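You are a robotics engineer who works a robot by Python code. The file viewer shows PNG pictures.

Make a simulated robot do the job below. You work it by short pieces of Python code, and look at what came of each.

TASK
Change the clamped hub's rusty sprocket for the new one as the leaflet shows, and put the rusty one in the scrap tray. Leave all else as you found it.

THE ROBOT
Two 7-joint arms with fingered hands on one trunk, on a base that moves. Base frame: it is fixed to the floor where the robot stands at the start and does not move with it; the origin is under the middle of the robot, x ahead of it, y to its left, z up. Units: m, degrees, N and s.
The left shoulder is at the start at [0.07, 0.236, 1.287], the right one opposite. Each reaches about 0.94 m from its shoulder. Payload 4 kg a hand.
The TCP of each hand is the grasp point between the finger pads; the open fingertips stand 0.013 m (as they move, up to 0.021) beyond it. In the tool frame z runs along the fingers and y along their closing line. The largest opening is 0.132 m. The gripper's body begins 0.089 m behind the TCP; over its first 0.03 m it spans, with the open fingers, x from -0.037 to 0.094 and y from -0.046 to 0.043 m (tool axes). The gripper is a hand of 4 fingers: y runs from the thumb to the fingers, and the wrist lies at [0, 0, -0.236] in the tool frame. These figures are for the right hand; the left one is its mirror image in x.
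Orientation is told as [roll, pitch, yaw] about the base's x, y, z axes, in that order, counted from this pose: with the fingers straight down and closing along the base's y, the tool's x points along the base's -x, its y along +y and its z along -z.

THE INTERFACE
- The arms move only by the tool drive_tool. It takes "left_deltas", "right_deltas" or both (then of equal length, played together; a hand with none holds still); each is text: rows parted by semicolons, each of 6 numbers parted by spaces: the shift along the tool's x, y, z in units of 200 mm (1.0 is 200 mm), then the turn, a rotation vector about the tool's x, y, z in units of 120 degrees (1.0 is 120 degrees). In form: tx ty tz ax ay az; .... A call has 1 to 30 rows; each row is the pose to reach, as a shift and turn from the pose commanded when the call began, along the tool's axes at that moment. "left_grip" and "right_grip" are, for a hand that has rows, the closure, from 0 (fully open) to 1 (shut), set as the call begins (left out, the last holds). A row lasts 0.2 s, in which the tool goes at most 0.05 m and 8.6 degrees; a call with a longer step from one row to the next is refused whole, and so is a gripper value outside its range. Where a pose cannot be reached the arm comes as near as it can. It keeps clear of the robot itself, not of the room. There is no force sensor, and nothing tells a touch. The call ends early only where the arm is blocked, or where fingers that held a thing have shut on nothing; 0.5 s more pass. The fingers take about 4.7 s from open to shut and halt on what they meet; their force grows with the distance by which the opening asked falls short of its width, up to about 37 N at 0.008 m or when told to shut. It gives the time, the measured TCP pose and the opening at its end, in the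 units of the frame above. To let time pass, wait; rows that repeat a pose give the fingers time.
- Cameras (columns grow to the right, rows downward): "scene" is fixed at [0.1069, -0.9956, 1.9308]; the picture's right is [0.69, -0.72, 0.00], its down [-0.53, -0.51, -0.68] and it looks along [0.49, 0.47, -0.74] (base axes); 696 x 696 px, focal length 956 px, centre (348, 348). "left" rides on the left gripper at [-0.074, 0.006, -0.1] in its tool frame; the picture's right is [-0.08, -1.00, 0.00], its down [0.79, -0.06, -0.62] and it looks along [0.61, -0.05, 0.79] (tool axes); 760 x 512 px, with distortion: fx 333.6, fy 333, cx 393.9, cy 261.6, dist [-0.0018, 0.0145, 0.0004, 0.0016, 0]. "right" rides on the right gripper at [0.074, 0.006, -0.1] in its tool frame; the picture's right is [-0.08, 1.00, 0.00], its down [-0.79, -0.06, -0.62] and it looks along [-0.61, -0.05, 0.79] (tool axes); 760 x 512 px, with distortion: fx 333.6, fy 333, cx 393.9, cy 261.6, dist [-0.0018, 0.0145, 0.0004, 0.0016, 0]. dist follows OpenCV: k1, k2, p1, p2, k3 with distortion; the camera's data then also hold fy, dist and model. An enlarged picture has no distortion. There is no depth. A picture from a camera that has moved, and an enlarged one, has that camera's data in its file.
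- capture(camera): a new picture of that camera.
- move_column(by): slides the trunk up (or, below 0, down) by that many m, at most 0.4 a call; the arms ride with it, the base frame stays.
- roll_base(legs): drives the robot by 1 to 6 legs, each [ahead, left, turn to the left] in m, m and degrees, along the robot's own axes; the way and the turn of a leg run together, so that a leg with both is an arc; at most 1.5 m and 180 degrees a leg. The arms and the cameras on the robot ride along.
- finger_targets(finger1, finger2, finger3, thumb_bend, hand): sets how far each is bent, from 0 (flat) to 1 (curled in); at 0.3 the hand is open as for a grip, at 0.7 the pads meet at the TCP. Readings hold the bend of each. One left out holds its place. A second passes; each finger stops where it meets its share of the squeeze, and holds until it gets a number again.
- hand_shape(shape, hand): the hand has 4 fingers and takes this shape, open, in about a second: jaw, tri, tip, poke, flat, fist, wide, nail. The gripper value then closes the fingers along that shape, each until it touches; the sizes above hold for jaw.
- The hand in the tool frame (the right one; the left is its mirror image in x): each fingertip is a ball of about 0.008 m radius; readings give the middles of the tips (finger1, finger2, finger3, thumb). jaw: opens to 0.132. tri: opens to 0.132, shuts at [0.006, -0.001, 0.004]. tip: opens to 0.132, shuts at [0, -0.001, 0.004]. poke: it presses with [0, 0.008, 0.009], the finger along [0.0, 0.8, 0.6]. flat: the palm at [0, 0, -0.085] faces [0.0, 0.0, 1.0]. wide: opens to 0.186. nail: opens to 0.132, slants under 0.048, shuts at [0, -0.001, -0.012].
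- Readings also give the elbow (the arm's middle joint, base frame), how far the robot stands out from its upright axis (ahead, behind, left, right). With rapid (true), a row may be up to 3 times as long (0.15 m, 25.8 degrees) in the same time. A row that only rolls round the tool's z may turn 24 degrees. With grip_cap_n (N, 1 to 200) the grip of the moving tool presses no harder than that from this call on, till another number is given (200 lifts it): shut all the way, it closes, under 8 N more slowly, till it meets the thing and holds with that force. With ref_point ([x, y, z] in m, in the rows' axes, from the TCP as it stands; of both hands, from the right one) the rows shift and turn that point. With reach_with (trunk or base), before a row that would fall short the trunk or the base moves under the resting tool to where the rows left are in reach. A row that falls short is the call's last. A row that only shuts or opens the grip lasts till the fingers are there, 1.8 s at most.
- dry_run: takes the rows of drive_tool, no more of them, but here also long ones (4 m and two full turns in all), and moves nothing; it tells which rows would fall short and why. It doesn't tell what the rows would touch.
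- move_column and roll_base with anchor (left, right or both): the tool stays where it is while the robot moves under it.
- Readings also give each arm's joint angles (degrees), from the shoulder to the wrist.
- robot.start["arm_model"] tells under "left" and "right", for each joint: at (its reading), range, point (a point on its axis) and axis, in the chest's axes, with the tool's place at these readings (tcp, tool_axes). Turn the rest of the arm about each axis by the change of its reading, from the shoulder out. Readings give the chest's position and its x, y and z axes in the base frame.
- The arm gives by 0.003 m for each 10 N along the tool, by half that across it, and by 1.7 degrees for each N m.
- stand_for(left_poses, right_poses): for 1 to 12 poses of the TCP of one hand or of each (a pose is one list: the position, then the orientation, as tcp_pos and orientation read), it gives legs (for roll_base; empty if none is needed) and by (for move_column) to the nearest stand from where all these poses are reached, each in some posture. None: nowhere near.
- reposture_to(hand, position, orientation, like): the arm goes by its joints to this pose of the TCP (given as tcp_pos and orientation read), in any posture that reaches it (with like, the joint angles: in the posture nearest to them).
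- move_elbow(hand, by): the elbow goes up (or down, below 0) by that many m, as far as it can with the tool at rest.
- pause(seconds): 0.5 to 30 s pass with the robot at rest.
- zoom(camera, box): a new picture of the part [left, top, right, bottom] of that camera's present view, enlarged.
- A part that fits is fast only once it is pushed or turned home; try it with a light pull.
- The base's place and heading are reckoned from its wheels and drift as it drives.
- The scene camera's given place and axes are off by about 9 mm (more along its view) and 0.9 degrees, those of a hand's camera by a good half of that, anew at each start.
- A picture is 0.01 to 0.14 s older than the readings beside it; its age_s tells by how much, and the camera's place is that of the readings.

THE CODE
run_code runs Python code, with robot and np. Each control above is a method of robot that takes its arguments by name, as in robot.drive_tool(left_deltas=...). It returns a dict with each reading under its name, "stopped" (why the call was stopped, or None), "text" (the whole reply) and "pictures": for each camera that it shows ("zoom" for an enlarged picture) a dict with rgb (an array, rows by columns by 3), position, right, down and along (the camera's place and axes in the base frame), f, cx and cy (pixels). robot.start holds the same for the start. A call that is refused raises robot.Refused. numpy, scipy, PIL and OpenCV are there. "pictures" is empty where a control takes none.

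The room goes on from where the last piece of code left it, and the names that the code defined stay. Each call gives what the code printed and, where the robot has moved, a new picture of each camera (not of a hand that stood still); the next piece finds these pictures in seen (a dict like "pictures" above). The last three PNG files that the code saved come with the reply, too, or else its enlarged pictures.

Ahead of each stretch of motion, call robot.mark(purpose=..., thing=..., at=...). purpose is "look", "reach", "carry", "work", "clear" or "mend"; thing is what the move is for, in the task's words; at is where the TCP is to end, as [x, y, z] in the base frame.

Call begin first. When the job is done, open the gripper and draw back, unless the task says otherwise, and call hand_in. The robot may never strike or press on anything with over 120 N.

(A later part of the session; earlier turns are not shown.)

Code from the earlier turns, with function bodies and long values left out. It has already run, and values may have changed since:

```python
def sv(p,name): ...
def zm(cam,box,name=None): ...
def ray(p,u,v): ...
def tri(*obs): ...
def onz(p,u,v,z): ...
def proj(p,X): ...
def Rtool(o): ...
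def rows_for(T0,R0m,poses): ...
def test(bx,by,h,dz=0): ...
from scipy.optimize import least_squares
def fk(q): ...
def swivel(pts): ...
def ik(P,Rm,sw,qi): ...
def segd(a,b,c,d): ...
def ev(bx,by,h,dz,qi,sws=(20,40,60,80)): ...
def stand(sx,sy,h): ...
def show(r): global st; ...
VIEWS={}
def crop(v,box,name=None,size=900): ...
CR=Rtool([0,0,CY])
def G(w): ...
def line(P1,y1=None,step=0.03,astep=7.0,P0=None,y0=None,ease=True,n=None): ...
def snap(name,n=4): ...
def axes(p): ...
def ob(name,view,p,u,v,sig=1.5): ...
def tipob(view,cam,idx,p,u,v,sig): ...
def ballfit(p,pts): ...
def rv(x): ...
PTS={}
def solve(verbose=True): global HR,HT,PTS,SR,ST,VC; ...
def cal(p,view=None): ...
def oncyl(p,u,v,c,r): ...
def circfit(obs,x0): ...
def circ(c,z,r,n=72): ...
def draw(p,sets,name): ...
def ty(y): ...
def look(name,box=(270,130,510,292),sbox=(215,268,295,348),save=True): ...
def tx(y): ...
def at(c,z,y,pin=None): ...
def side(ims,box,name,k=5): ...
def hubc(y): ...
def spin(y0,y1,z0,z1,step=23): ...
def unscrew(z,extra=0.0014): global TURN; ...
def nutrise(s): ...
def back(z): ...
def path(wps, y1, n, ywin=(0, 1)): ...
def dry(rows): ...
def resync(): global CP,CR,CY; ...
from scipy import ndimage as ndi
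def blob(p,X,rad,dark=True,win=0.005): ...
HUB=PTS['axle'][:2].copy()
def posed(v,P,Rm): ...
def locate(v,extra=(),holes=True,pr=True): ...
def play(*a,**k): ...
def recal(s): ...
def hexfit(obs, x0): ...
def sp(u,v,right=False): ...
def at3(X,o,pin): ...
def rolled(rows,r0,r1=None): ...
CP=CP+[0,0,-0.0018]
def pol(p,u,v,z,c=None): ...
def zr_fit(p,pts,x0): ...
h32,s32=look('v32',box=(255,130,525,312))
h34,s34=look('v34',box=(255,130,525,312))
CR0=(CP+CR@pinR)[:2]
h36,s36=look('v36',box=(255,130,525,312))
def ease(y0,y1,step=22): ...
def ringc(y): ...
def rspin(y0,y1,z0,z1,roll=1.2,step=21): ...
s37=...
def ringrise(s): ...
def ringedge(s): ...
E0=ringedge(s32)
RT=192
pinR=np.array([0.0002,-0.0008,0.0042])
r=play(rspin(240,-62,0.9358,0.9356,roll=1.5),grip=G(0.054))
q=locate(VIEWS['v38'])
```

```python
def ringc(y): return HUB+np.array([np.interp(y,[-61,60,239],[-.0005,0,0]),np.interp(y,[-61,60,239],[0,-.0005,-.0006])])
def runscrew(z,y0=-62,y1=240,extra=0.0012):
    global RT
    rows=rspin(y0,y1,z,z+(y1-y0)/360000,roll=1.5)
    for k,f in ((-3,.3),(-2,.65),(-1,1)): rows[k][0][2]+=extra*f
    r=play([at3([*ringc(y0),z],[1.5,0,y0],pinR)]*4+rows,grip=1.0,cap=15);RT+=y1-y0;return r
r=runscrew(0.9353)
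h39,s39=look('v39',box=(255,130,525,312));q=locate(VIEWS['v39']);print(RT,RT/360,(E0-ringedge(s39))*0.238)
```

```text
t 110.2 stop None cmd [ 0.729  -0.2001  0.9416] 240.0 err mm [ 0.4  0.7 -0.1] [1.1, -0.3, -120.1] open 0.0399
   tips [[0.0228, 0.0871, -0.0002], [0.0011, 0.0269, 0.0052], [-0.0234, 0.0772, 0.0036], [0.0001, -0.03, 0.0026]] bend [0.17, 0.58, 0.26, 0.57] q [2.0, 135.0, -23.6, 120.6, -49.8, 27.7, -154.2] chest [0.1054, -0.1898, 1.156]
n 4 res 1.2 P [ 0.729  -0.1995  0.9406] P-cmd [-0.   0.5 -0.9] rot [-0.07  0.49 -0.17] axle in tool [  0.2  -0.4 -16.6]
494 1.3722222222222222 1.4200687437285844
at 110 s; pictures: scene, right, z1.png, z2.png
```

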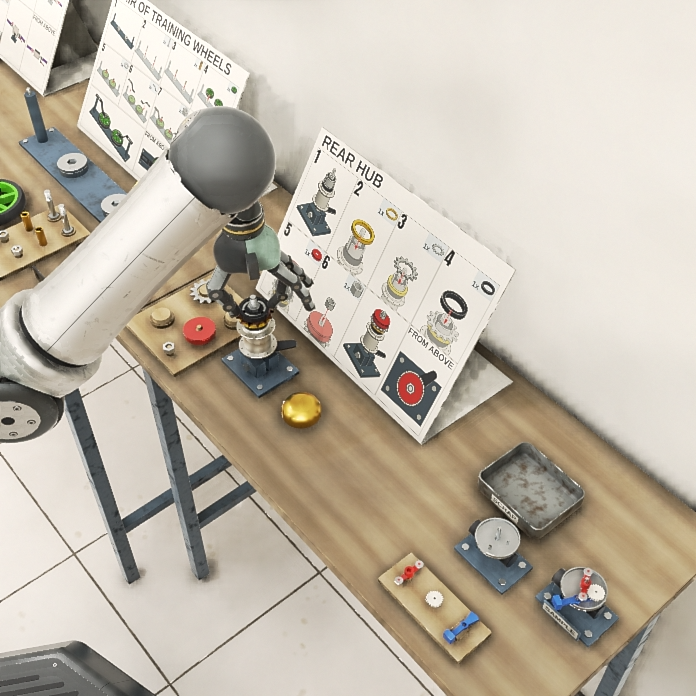

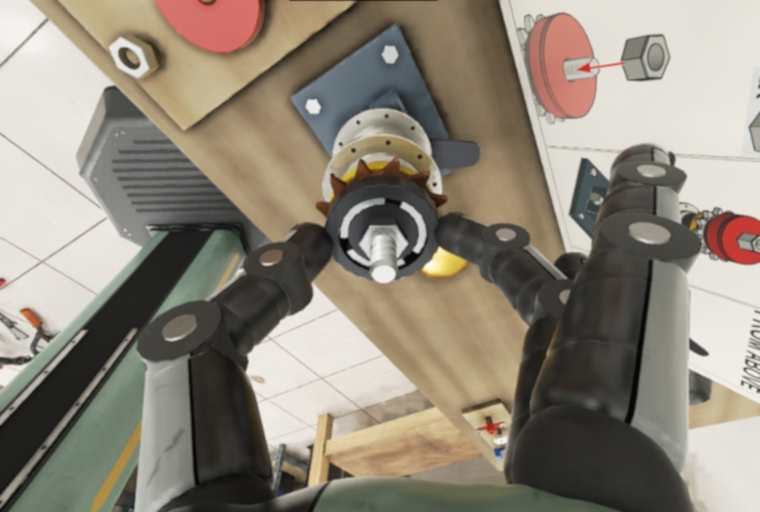

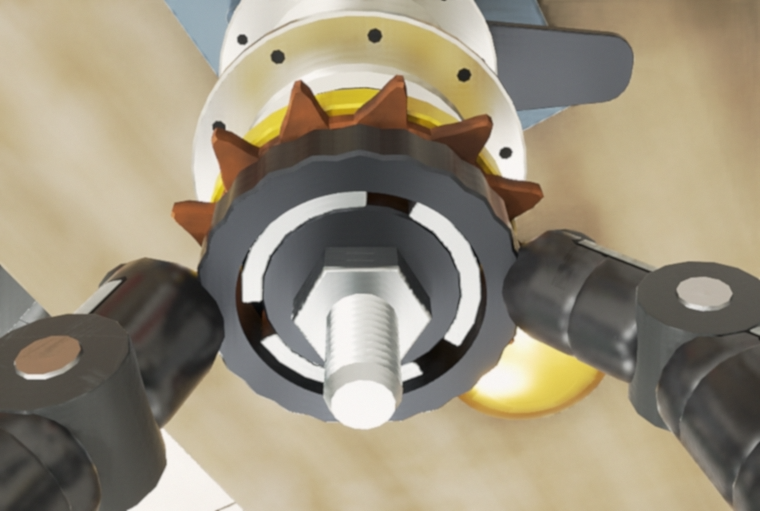

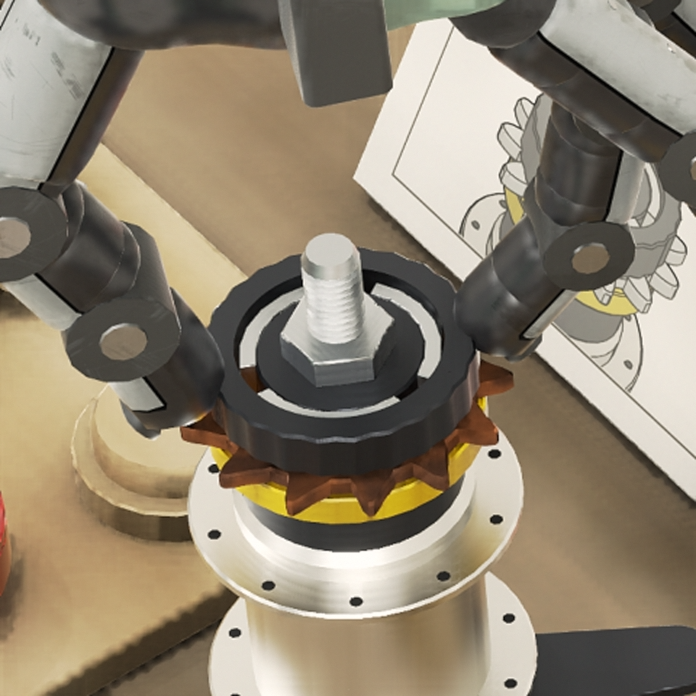

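```python
def rback(z,y1=-62):
    z0=(CP+CR@pinR)[2]
    return play([at3([*ringc(240),z0-0.0005],[1.5,0,240],pinR)]*2+rspin(240,y1,z0-0.0005,z,roll=1.5),grip=G(0.054),quiet=True)
for k in range(2):
    rback(0.9353);r=runscrew(0.9353)
    h40,s40=look('v40',box=(255,130,525,312));q=locate(VIEWS['v40'])
    g=s40['rgb'][405:455,318:366].astype(float).mean((1,2));d=np.diff(ndi.gaussian_filter1d(g,1));m=(E0-405-d.argmin())*0.238
    print(RT,RT/360,m)
    if r['stopped'] or abs(m-RT/360)>0.3: break
side([s39,s40],(190,220,490,530),'z3.png',2)
```

```text
t 115.2 stop None cmd [ 0.7288 -0.1988  0.9395] -62.0 err mm [ 0.7 -0.6  0.5] [1.3, 0.0, -62.6] open 0.0539
t 120.4 stop None cmd [ 0.729  -0.2001  0.9416] 240.0 err mm [ 0.1  0.1 -1.9] [1.3, -0.4, -120.3] open 0.0403
   tips [[0.0224, 0.078, 0.0025], [-0.0004, 0.0265, 0.0047], [-0.0231, 0.078, 0.003], [-0.0001, -0.03, 0.0027]] bend [0.27, 0.59, 0.26, 0.57] q [2.4, 134.8, -23.5, 120.8, -50.2, 27.5, -154.0] chest [0.1043, -0.1898, 1.1553]
n 4 res 1.0 P [ 0.7287 -0.1997  0.9402] P-cmd [-0.4  0.3 -1.3] rot [-0.26  0.37 -0.36] axle in tool [  0.5  -0.1 -17. ]
796 2.2111111111111112 8.129501813224616
at 120 s; pictures: scene, z1.png, z2.png, z3.png
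```

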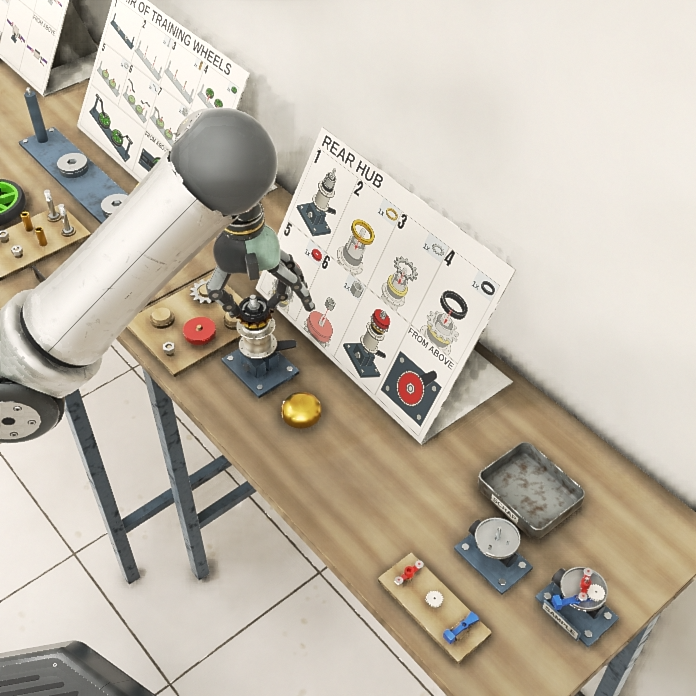

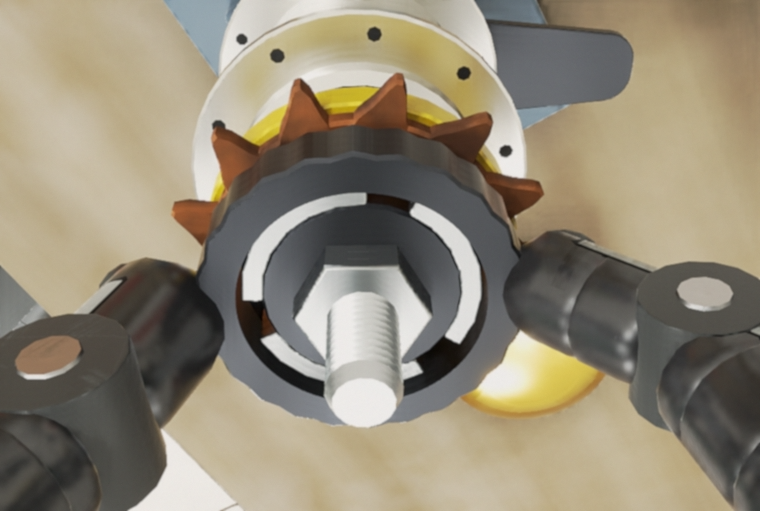

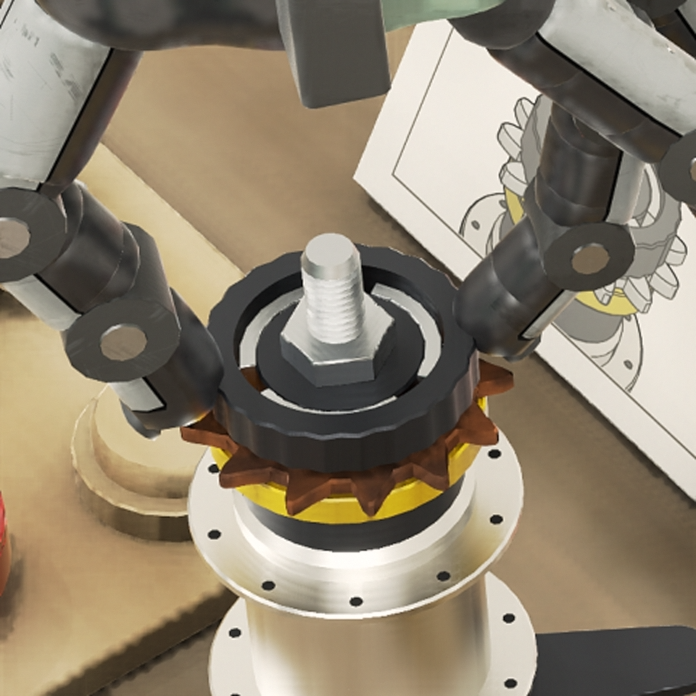

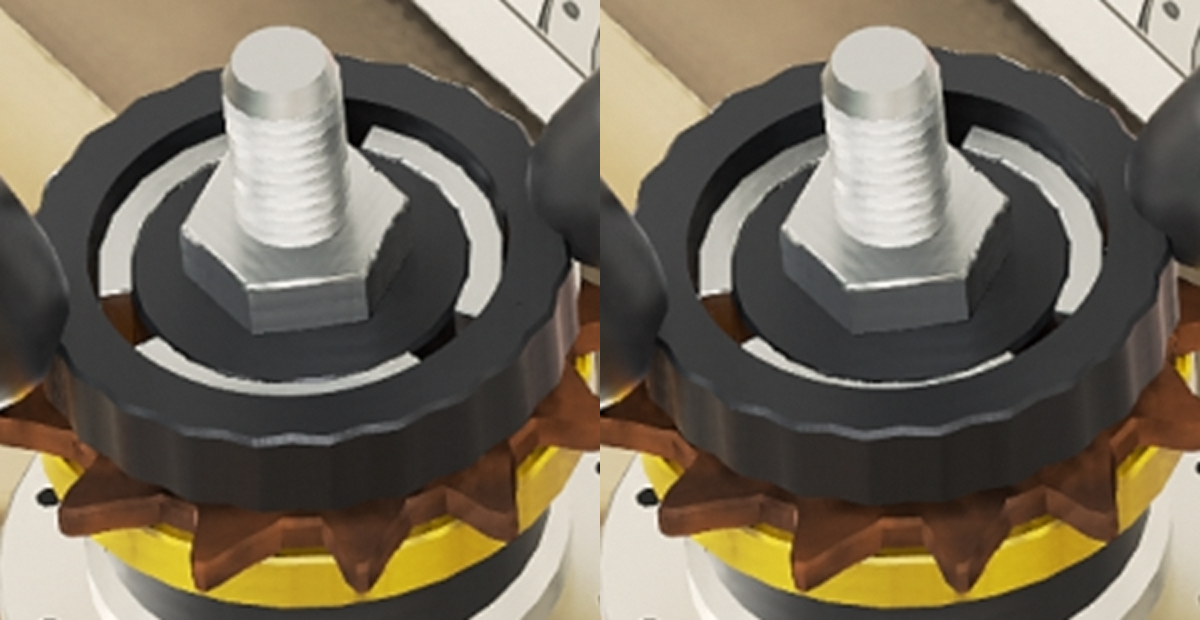

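```python
print((E0-ringedge(s40))*0.238)
rback(0.9353,-80);r=runscrew(0.9353,-80,248)
h41,s41=look('v41',box=(255,130,525,312));q=locate(VIEWS['v41']);print(RT,RT/360,(E0-ringedge(s41))*0.238)
side([s40,s41],(190,220,490,530),'z3.png',2)
```

```text
2.3575581362449154
t 125.5 stop None cmd [ 0.7288 -0.199   0.9395] -80.0 err mm [ 0.6 -0.5 -0.2] [1.4, -0.1, -80.1] open 0.0543
t 131.0 stop None cmd [ 0.7291 -0.2     0.9416] 248.0 err mm [-0.6 -0.7  1.3] [1.5, 0.2, -112.0] open 0.0421
   tips [[0.0229, 0.0788, 0.003], [0.0001, 0.0277, 0.0054], [-0.0225, 0.0776, 0.0032], [0.0006, -0.0314, 0.0035]] bend [0.25, 0.58, 0.27, 0.57] q [2.2, 136.2, -24.6, 121.1, -47.8, 27.6, -161.7] chest [0.1031, -0.1915, 1.1553]
n 5 res 1.5 P [ 0.7291 -0.1999  0.9421] P-cmd [-0.   0.1  0.4] rot [ 0.18 -0.09 -0.12] axle in tool [  0.7  -0.4 -15.1]
1124 3.1222222222222222 4.5862679630487255
at 131 s; pictures: scene, right, z1.png, z2.png, z3.png
```

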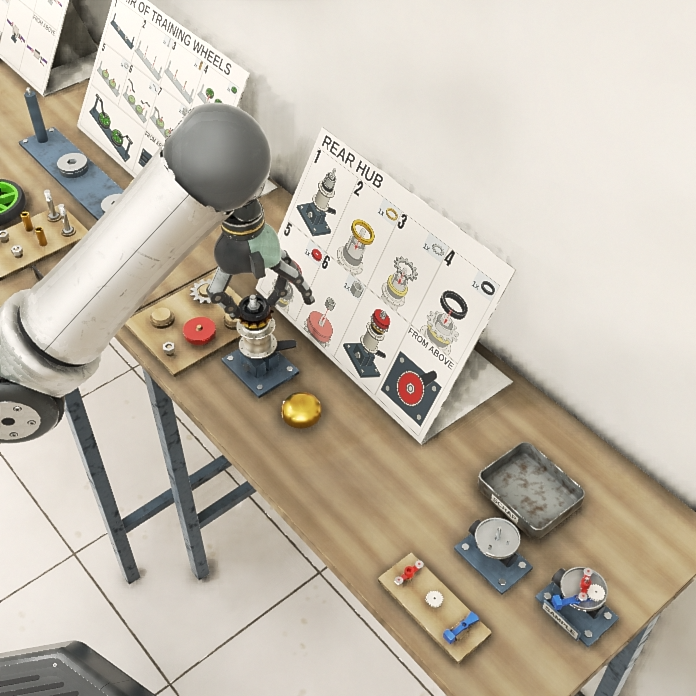

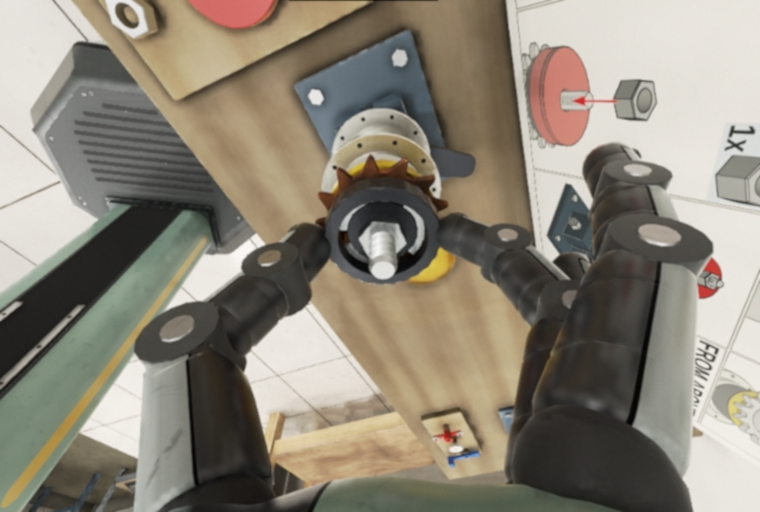

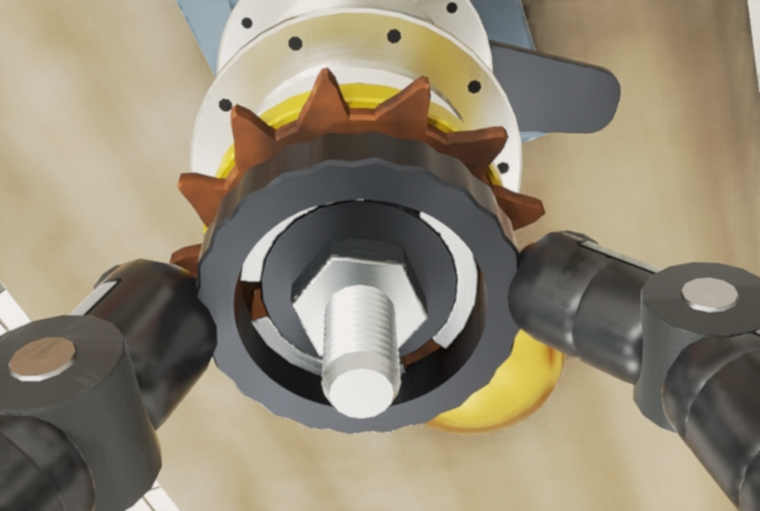

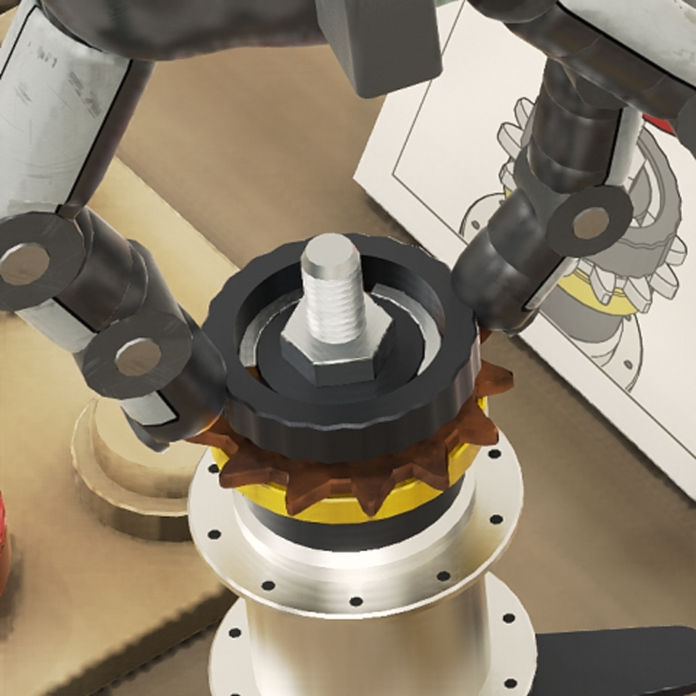

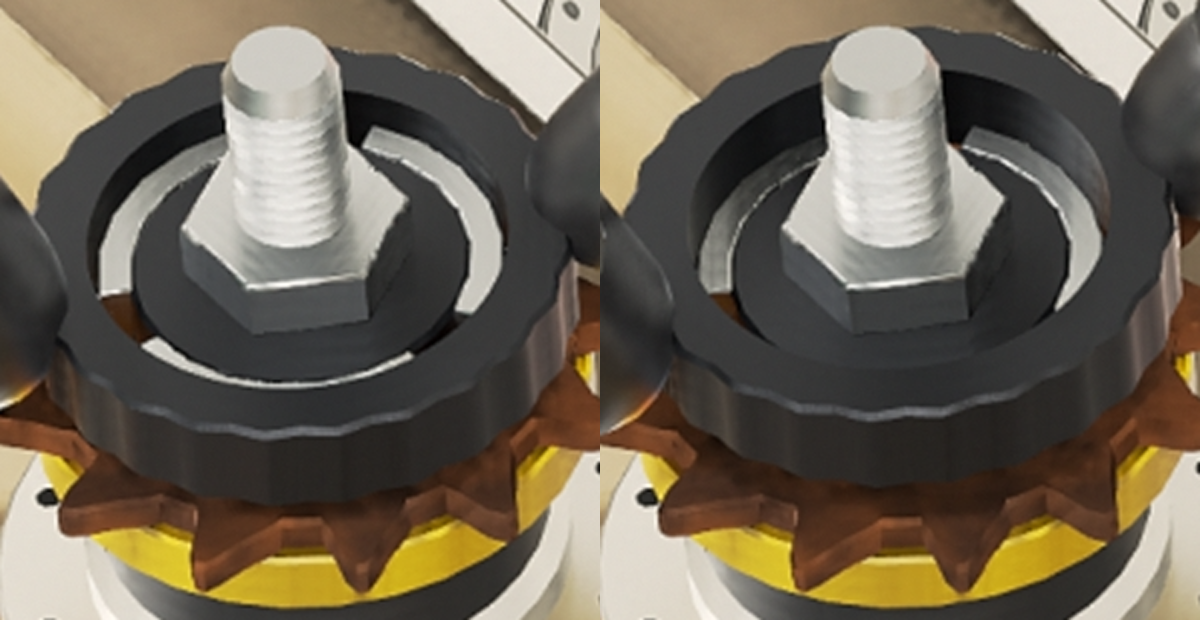

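```python
RINGA=PTS['ringA'].copy()
robot.mark(purpose='carry',thing='black ring, to its peg on the board',at=[RINGA[0],RINGA[1],0.827])
oR=[1.5,0,248]
r=play([(CP+[0,0,z/1000],oR) for z in (1.2,2.6,4.5,9,17,27,36)])
h42,s42=look('v42',box=(255,130,525,312),sbox=(205,255,295,345));q=locate(VIEWS['v42'])
```

```text
t 132.8 stop None cmd [ 0.7291 -0.2     0.9776] 248 err mm [-0.4 -1.  -0. ] [1.4, 0.2, -112.2] open 0.0421
   tips [[0.0229, 0.0788, 0.003], [0.0001, 0.0277, 0.0054], [-0.0225, 0.0776, 0.0032], [0.0006, -0.0314, 0.0035]] bend [0.25, 0.58, 0.27, 0.57] q [6.5, 136.9, -22.1, 120.0, -54.0, 31.9, -163.7] chest [0.103, -0.1916, 1.1544]
n 2 res 1.0 P [ 0.7289 -0.2006  0.9779] P-cmd [-0.2 -0.6  0.3] rot [ 0.23  0.   -0.24] axle in tool [ 1.3 -1.5 20.7]
at 133 s; pictures: scene, right, z1.png, z2.png
```

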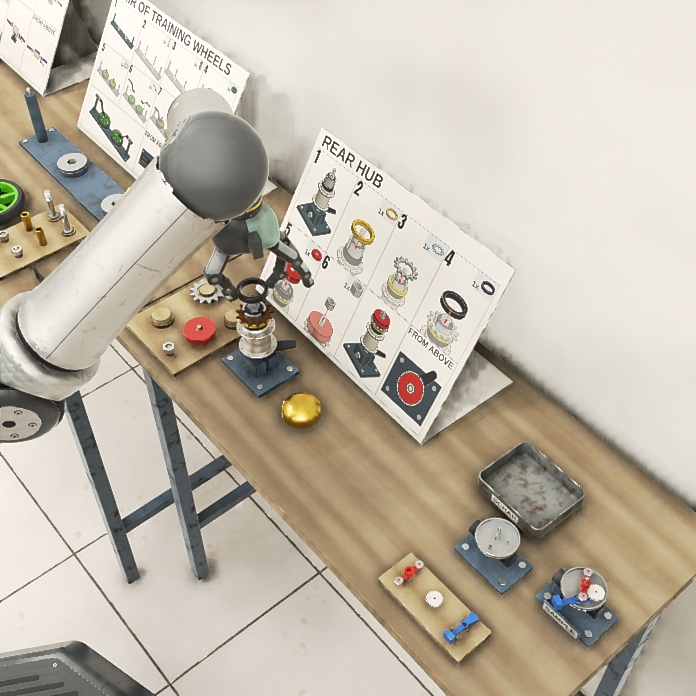

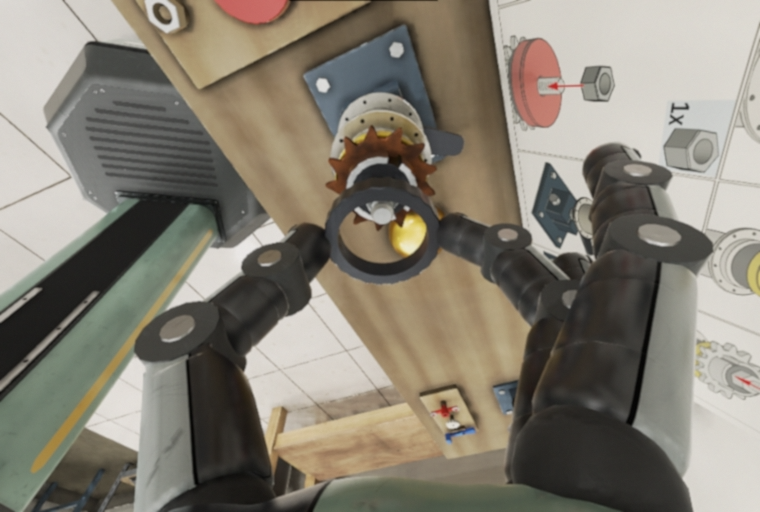

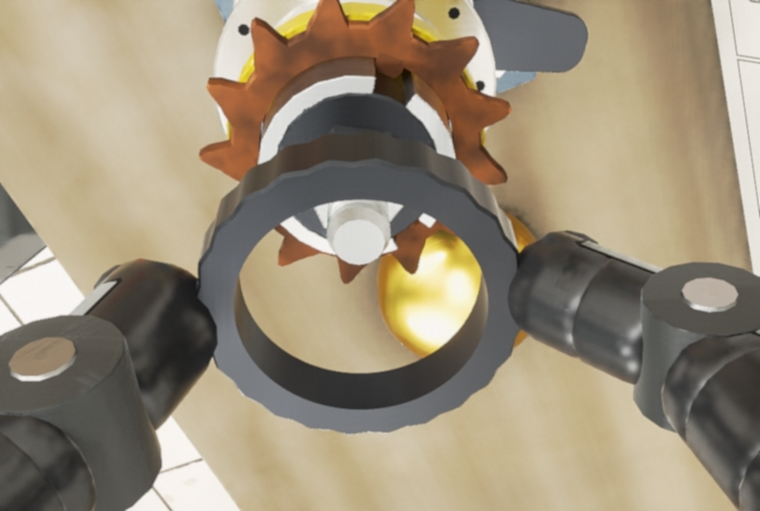

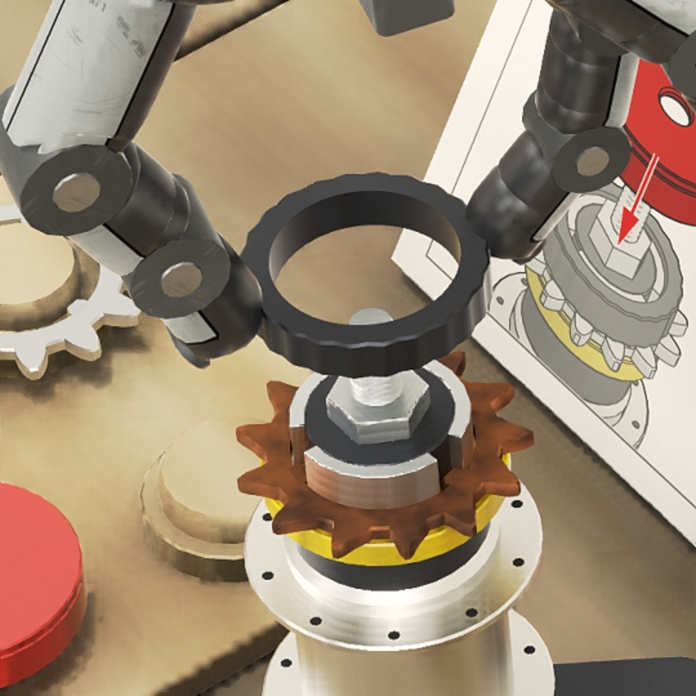

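```python
pinRb=np.array([0.0007,-0.0010,0.0108]);oR2=[1.5,0,95]
P1=at3([RINGA[0]+0.0001,RINGA[1]+0.0004,0.8270],oR2,pinRb)[0];P0=CP.copy()
rows=rolled(path([(0.2,np.r_[(P0*.8+P1*.2)[:2],0.984]),(0.45,np.r_[(P0*.3+P1*.7)[:2],0.975]),(0.72,np.r_[(P0*.03+P1*.97)[:2],0.90]),(0.87,P1+[0,0,0.018]),(1,P1)],95,24,(0,0.88)),1.5);dry(rows)
r=play(rows)
h43,s43=look('v43',box=(255,130,525,312),sbox=(120,275,200,355));v43m=snap('v43m')
sspr=cal(zm('scene',[228,285,284,341],'z3.png'))
draw(h43,[circ(RINGA,0.8235,0.015),circ(RINGA,0.8155,0.020)],'z1.png')
```

```text
max step 0.019, 8.0 deg
every row is in reach
t 137.9 stop None cmd [ 0.6794 -0.0132  0.8378] 95.0 err mm [-0.3  0.2  0.6] [1.6, 0.0, 95.1] open 0.0421
   tips [[0.0229, 0.0788, 0.003], [0.0001, 0.0277, 0.0054], [-0.0225, 0.0776, 0.0032], [0.0006, -0.0314, 0.0035]] bend [0.25, 0.58, 0.27, 0.57] q [-45.8, 130.3, 24.9, 110.9, -54.1, 17.0, 10.5] chest [0.1045, -0.1891, 1.1567]
at 138 s; pictures: scene, right, z2.png, z3.png, z1.png
```

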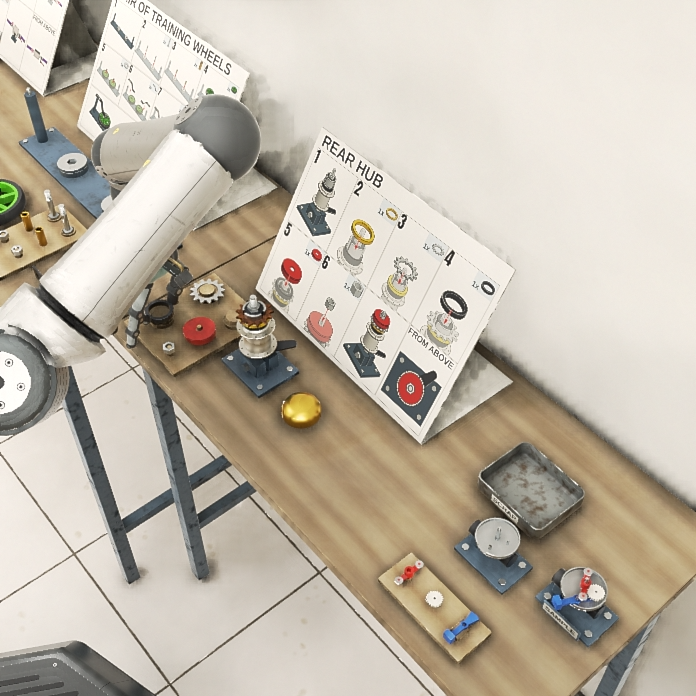

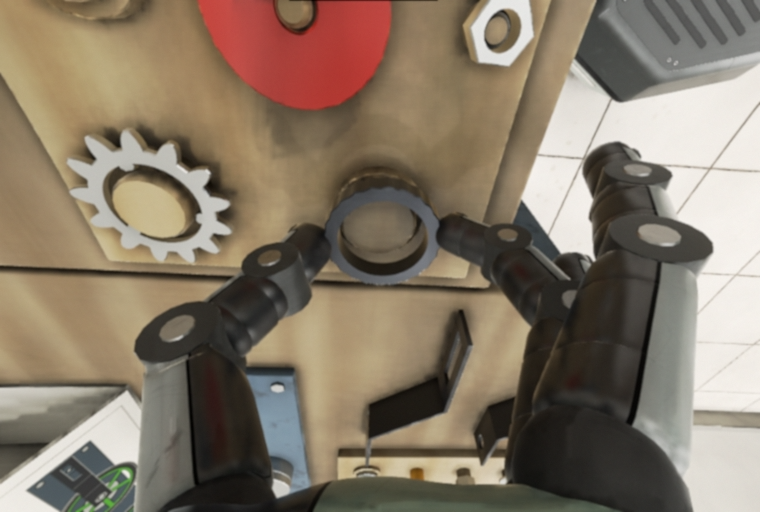

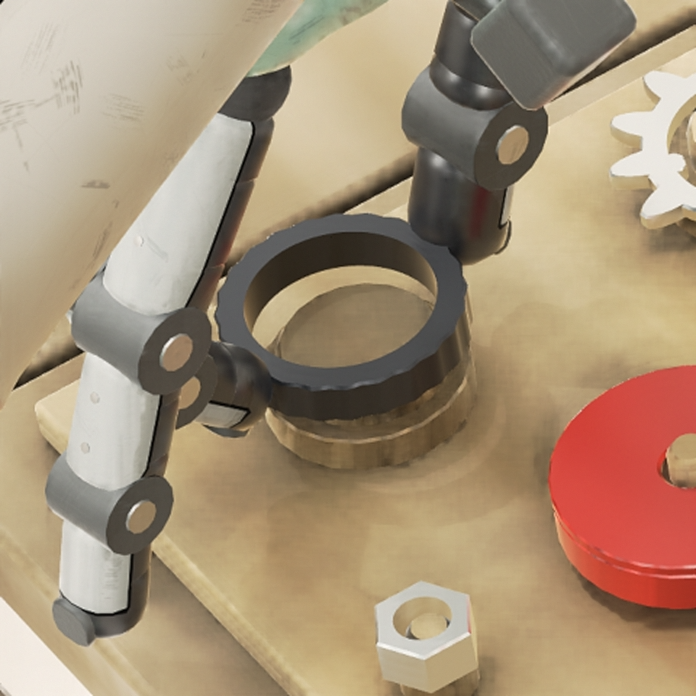

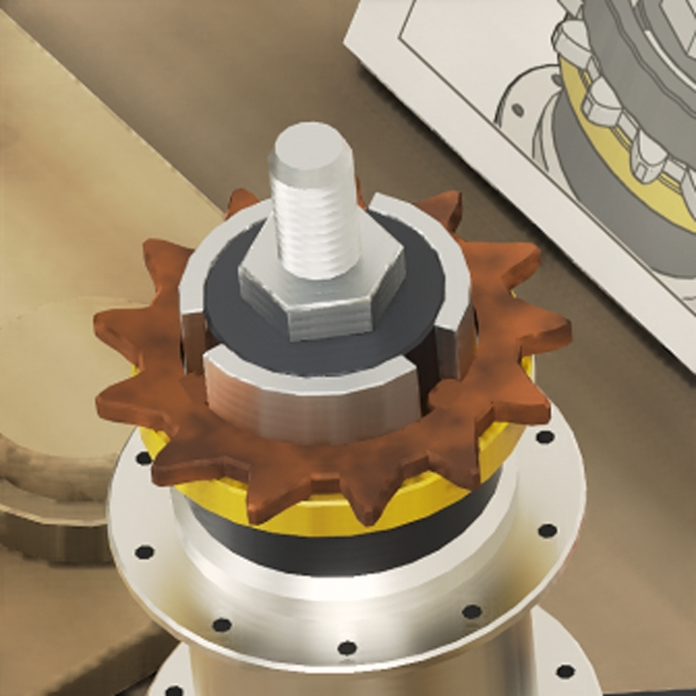

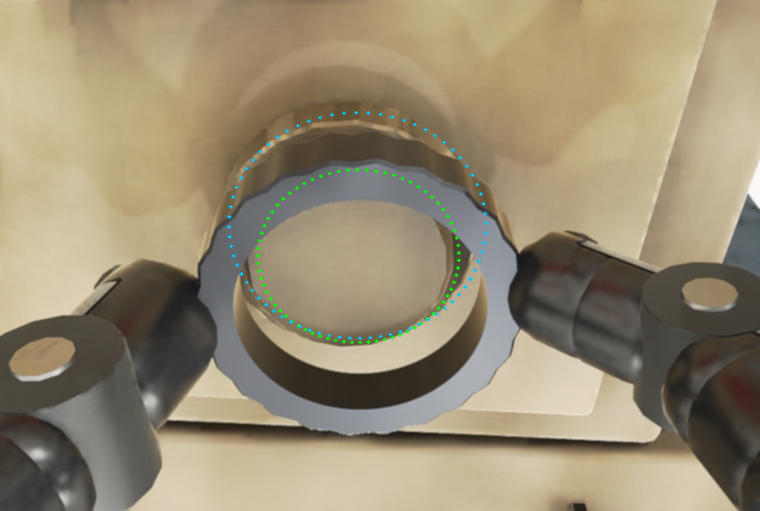

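```python
def rel(h,s,held_tool,held_scene,fixed,fixed_hand):
    # solve the hand's shift so that the fixed point fits the hand picture and the held point fits the scene picture
    Rm=Rtool(h['o'])
    def f(x):
        P=h['T']+x/1000
        return np.r_[(proj(posed(h,P,Rm),fixed)[0]-fixed_hand)/1.5,(proj(s,P+Rm@held_tool)[0]-held_scene)/1.5,x/1.2]
    x=least_squares(f,np.zeros(3));P=h['T']+x.x/1000;print('shift',x.x.round(1),'res',x.fun[:4].round(1));return P,Rm
P,Rm=rel(VIEWS['v43'],s43,np.array([.0007,-.0008,.0028]),(340,299),np.r_[RINGA[:2],0.8235],(349,255))
dd=RINGA-(P+Rm@pinRb);print(dd*1000)
draw(s43,[circ(RINGA,0.8235,0.015),circ(RINGA,0.8155,0.020)],'z2.png')
cN=crop(v43m,[200,450,1000,1130],'z3.png',1000)
```

```text
shift [-1.2  0.8 -0.2] res [ 0.5  1.2 -1.1 -1. ]
[ 1.4133 -1.4043 -3.1872]
at 138 s; pictures: z2.png, z3.png
```

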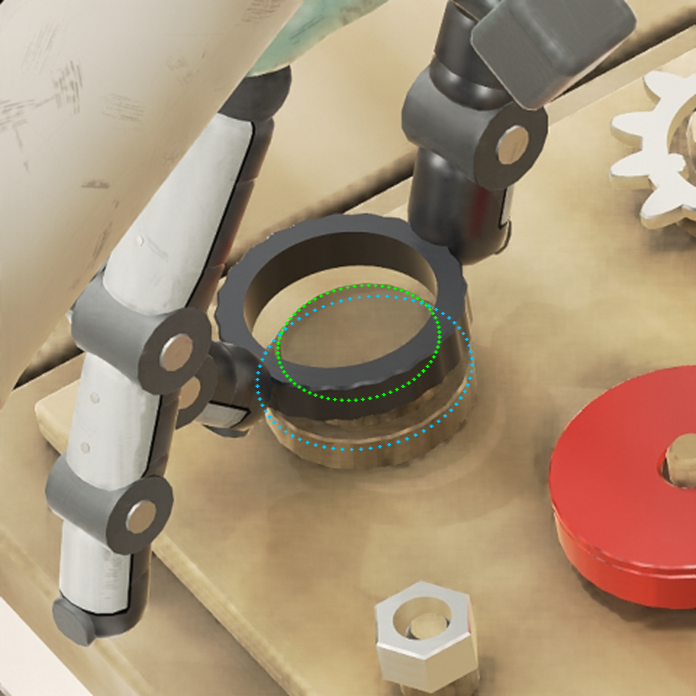

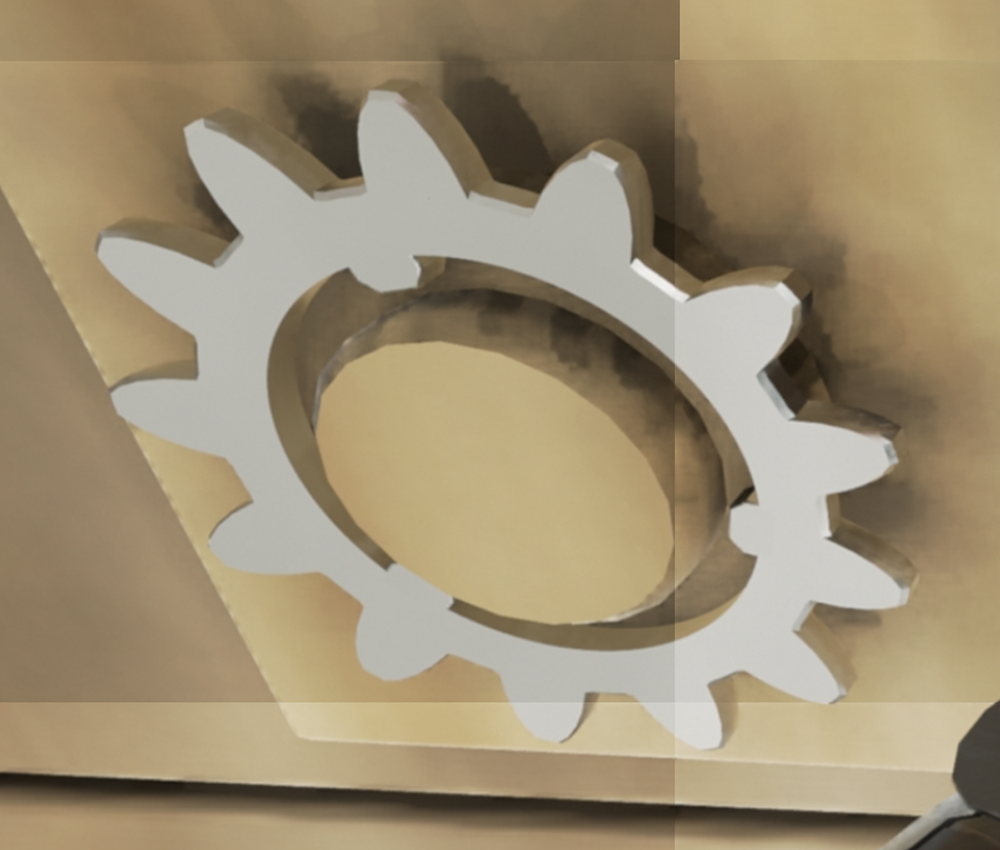

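```python
d=np.array([0.0015,-0.0010,0])
r=play([(CP+d+[0,0,-z/1000],oR2) for z in (1,3.5,7,9.5,11)])
h44,s44=look('v44',box=(255,130,525,312),sbox=(120,275,200,355))
for u,v in [(146,243),(95,319),(98,400),(153,467),(250,503),(370,504),(477,468),(549,402),(571,322),(538,247),(457,193),(236,191)]: print('tooth',pol(sspr,u,v,0.9267),round(pol(sspr,u,v,0.9267)[1]%(360/13),1))
```

```text
t 139.2 stop None cmd [ 0.6809 -0.0142  0.8268] 95 err mm [-0.1  0.3  1.5] [1.4, -0.3, 95.1] open 0.0421
   tips [[0.0229, 0.0788, 0.003], [0.0001, 0.0277, 0.0054], [-0.0225, 0.0776, 0.0032], [0.0006, -0.0314, 0.0035]] bend [0.25, 0.58, 0.27, 0.57] q [-47.0, 130.2, 24.6, 110.5, -53.1, 16.0, 10.1] chest [0.104, -0.1891, 1.1568]
tooth (np.float64(27.4), np.float64(101.6)) 18.5
tooth (np.float64(28.2), np.float64(130.2)) 19.4
tooth (np.float64(29.0), np.float64(157.5)) 19.0
tooth (np.float64(29.5), np.float64(-176.4)) 17.4
tooth (np.float64(29.1), np.float64(-150.4)) 15.8
tooth (np.float64(29.0), np.float64(-122.3)) 16.2
tooth (np.float64(29.3), np.float64(-95.4)) 15.4
tooth (np.float64(29.2), np.float64(-68.9)) 14.2
tooth (np.float64(28.7), np.float64(-42.2)) 13.2
tooth (np.float64(28.0), np.float64(-14.9)) 12.8
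tooth (np.float64(27.2), np.float64(14.0)) 14.0
tooth (np.float64(27.0), np.float64(72.9)) 17.5
at 139 s; pictures: scene, right, z1.png, z2.png
```

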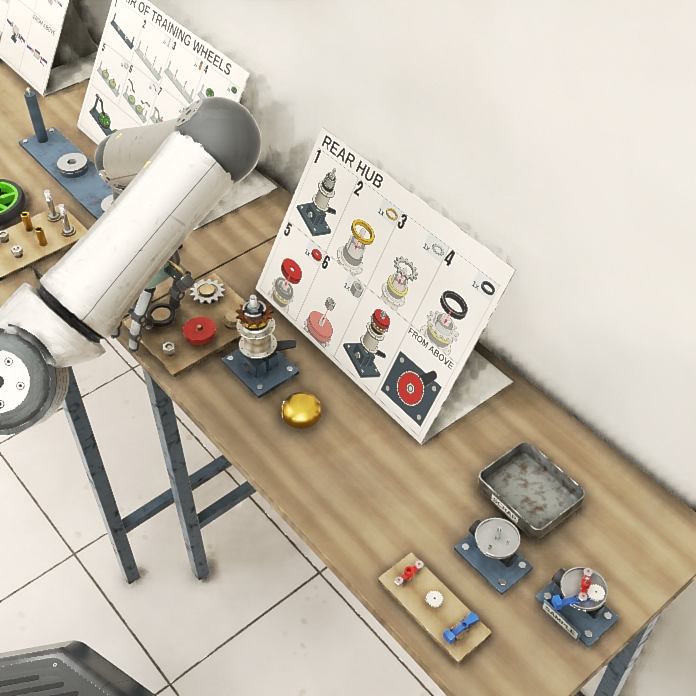

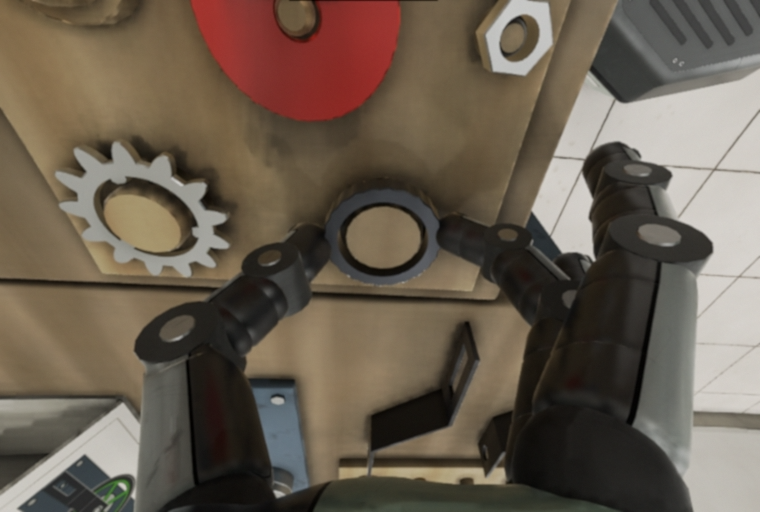

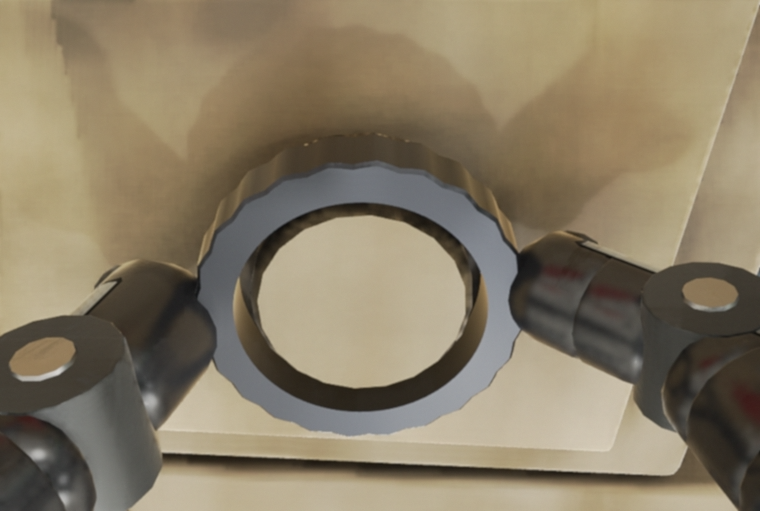

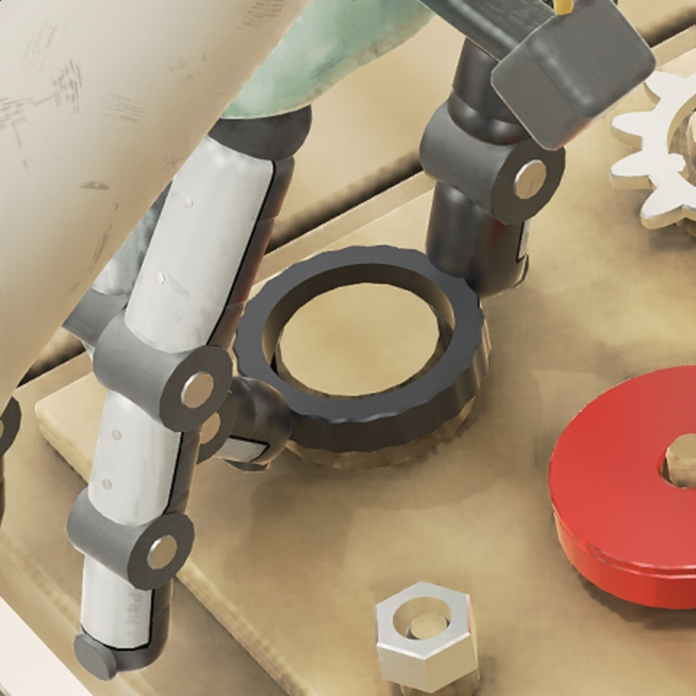

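```python
RING_SET=CP.copy()
robot.mark(purpose='clear',thing='black ring on its peg',at=list(CP+[0,0,0.035]))
r=play([(CP,oR2)]*3+[(CP+[0,0,z],oR2) for z in (0.007,0.022,0.035)],grip=G(0.058),quiet=True)
h45,s45=look('v45',box=(255,110,525,292),sbox=(120,275,200,355),save=False);sv(h45,'z3.png');v45m=snap('v45m')
pinS=np.array([0,-0.0008,0.0045]);oS=[1.0,0,50.7];XS=np.r_[HUB+[0,-0.0008],0.9250]
P0=CP.copy();P1=at3(XS,oS,pinS)[0]
robot.mark(purpose='reach',thing='rusty sprocket on the hub',at=list(P1))
st=robot.hand_shape(shape='jaw',hand='right')
rows=rolled(path([(0.33,np.r_[(P0*.7+P1*.3)[:2],0.972]),(0.6,np.r_[(P0*.04+P1*.96)[:2],0.978]),(0.82,P1+[0,0,0.016]),(1,P1)],50.7,18,(0,0.7)),1.5,1.0);dry(rows)
r=play(rows,grip=G(0.070))
h46,s46=look('v46',box=(255,130,525,312));q=locate(VIEWS['v46'])
print('miss',((q['Rm'].T@(np.r_[HUB,0.925]-q['P']))-pinS)*1000)
```

```text
t 141.9 stop None cmd [ 0.6809 -0.0142  0.8618] 95 err mm [ 0.7 -0.4 -0.8] [1.4, -0.1, 95.1] open 0.0584
max step 0.034, 3.9 deg
every row is in reach
t 146.9 stop None cmd [ 0.728  -0.1993  0.9295] 50.7 err mm [ 0.6  0.5 -0.5] [1.2, 0.2, 50.6] open 0.0696
   tips [[0.0232, 0.0434, 0.0048], [0.0005, 0.0422, 0.0039], [-0.0231, 0.0432, 0.0049], [0.0005, -0.0442, 0.0042]] bend [0.49, 0.49, 0.49, 0.49] q [8.5, 122.0, -20.0, 118.1, -65.2, 24.1, 30.0] chest [0.1039, -0.1896, 1.156]
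n 5 res 1.6 P [ 0.7279 -0.1981  0.9297] P-cmd [-0.1  1.2  0.2] rot [-0.01  0.28 -0.23] axle in tool [  0.3  -0.5 -27.5]
miss [ 0.23   -0.3329  0.1509]
at 147 s; pictures: scene, right, z3.png, z1.png, z2.png
```

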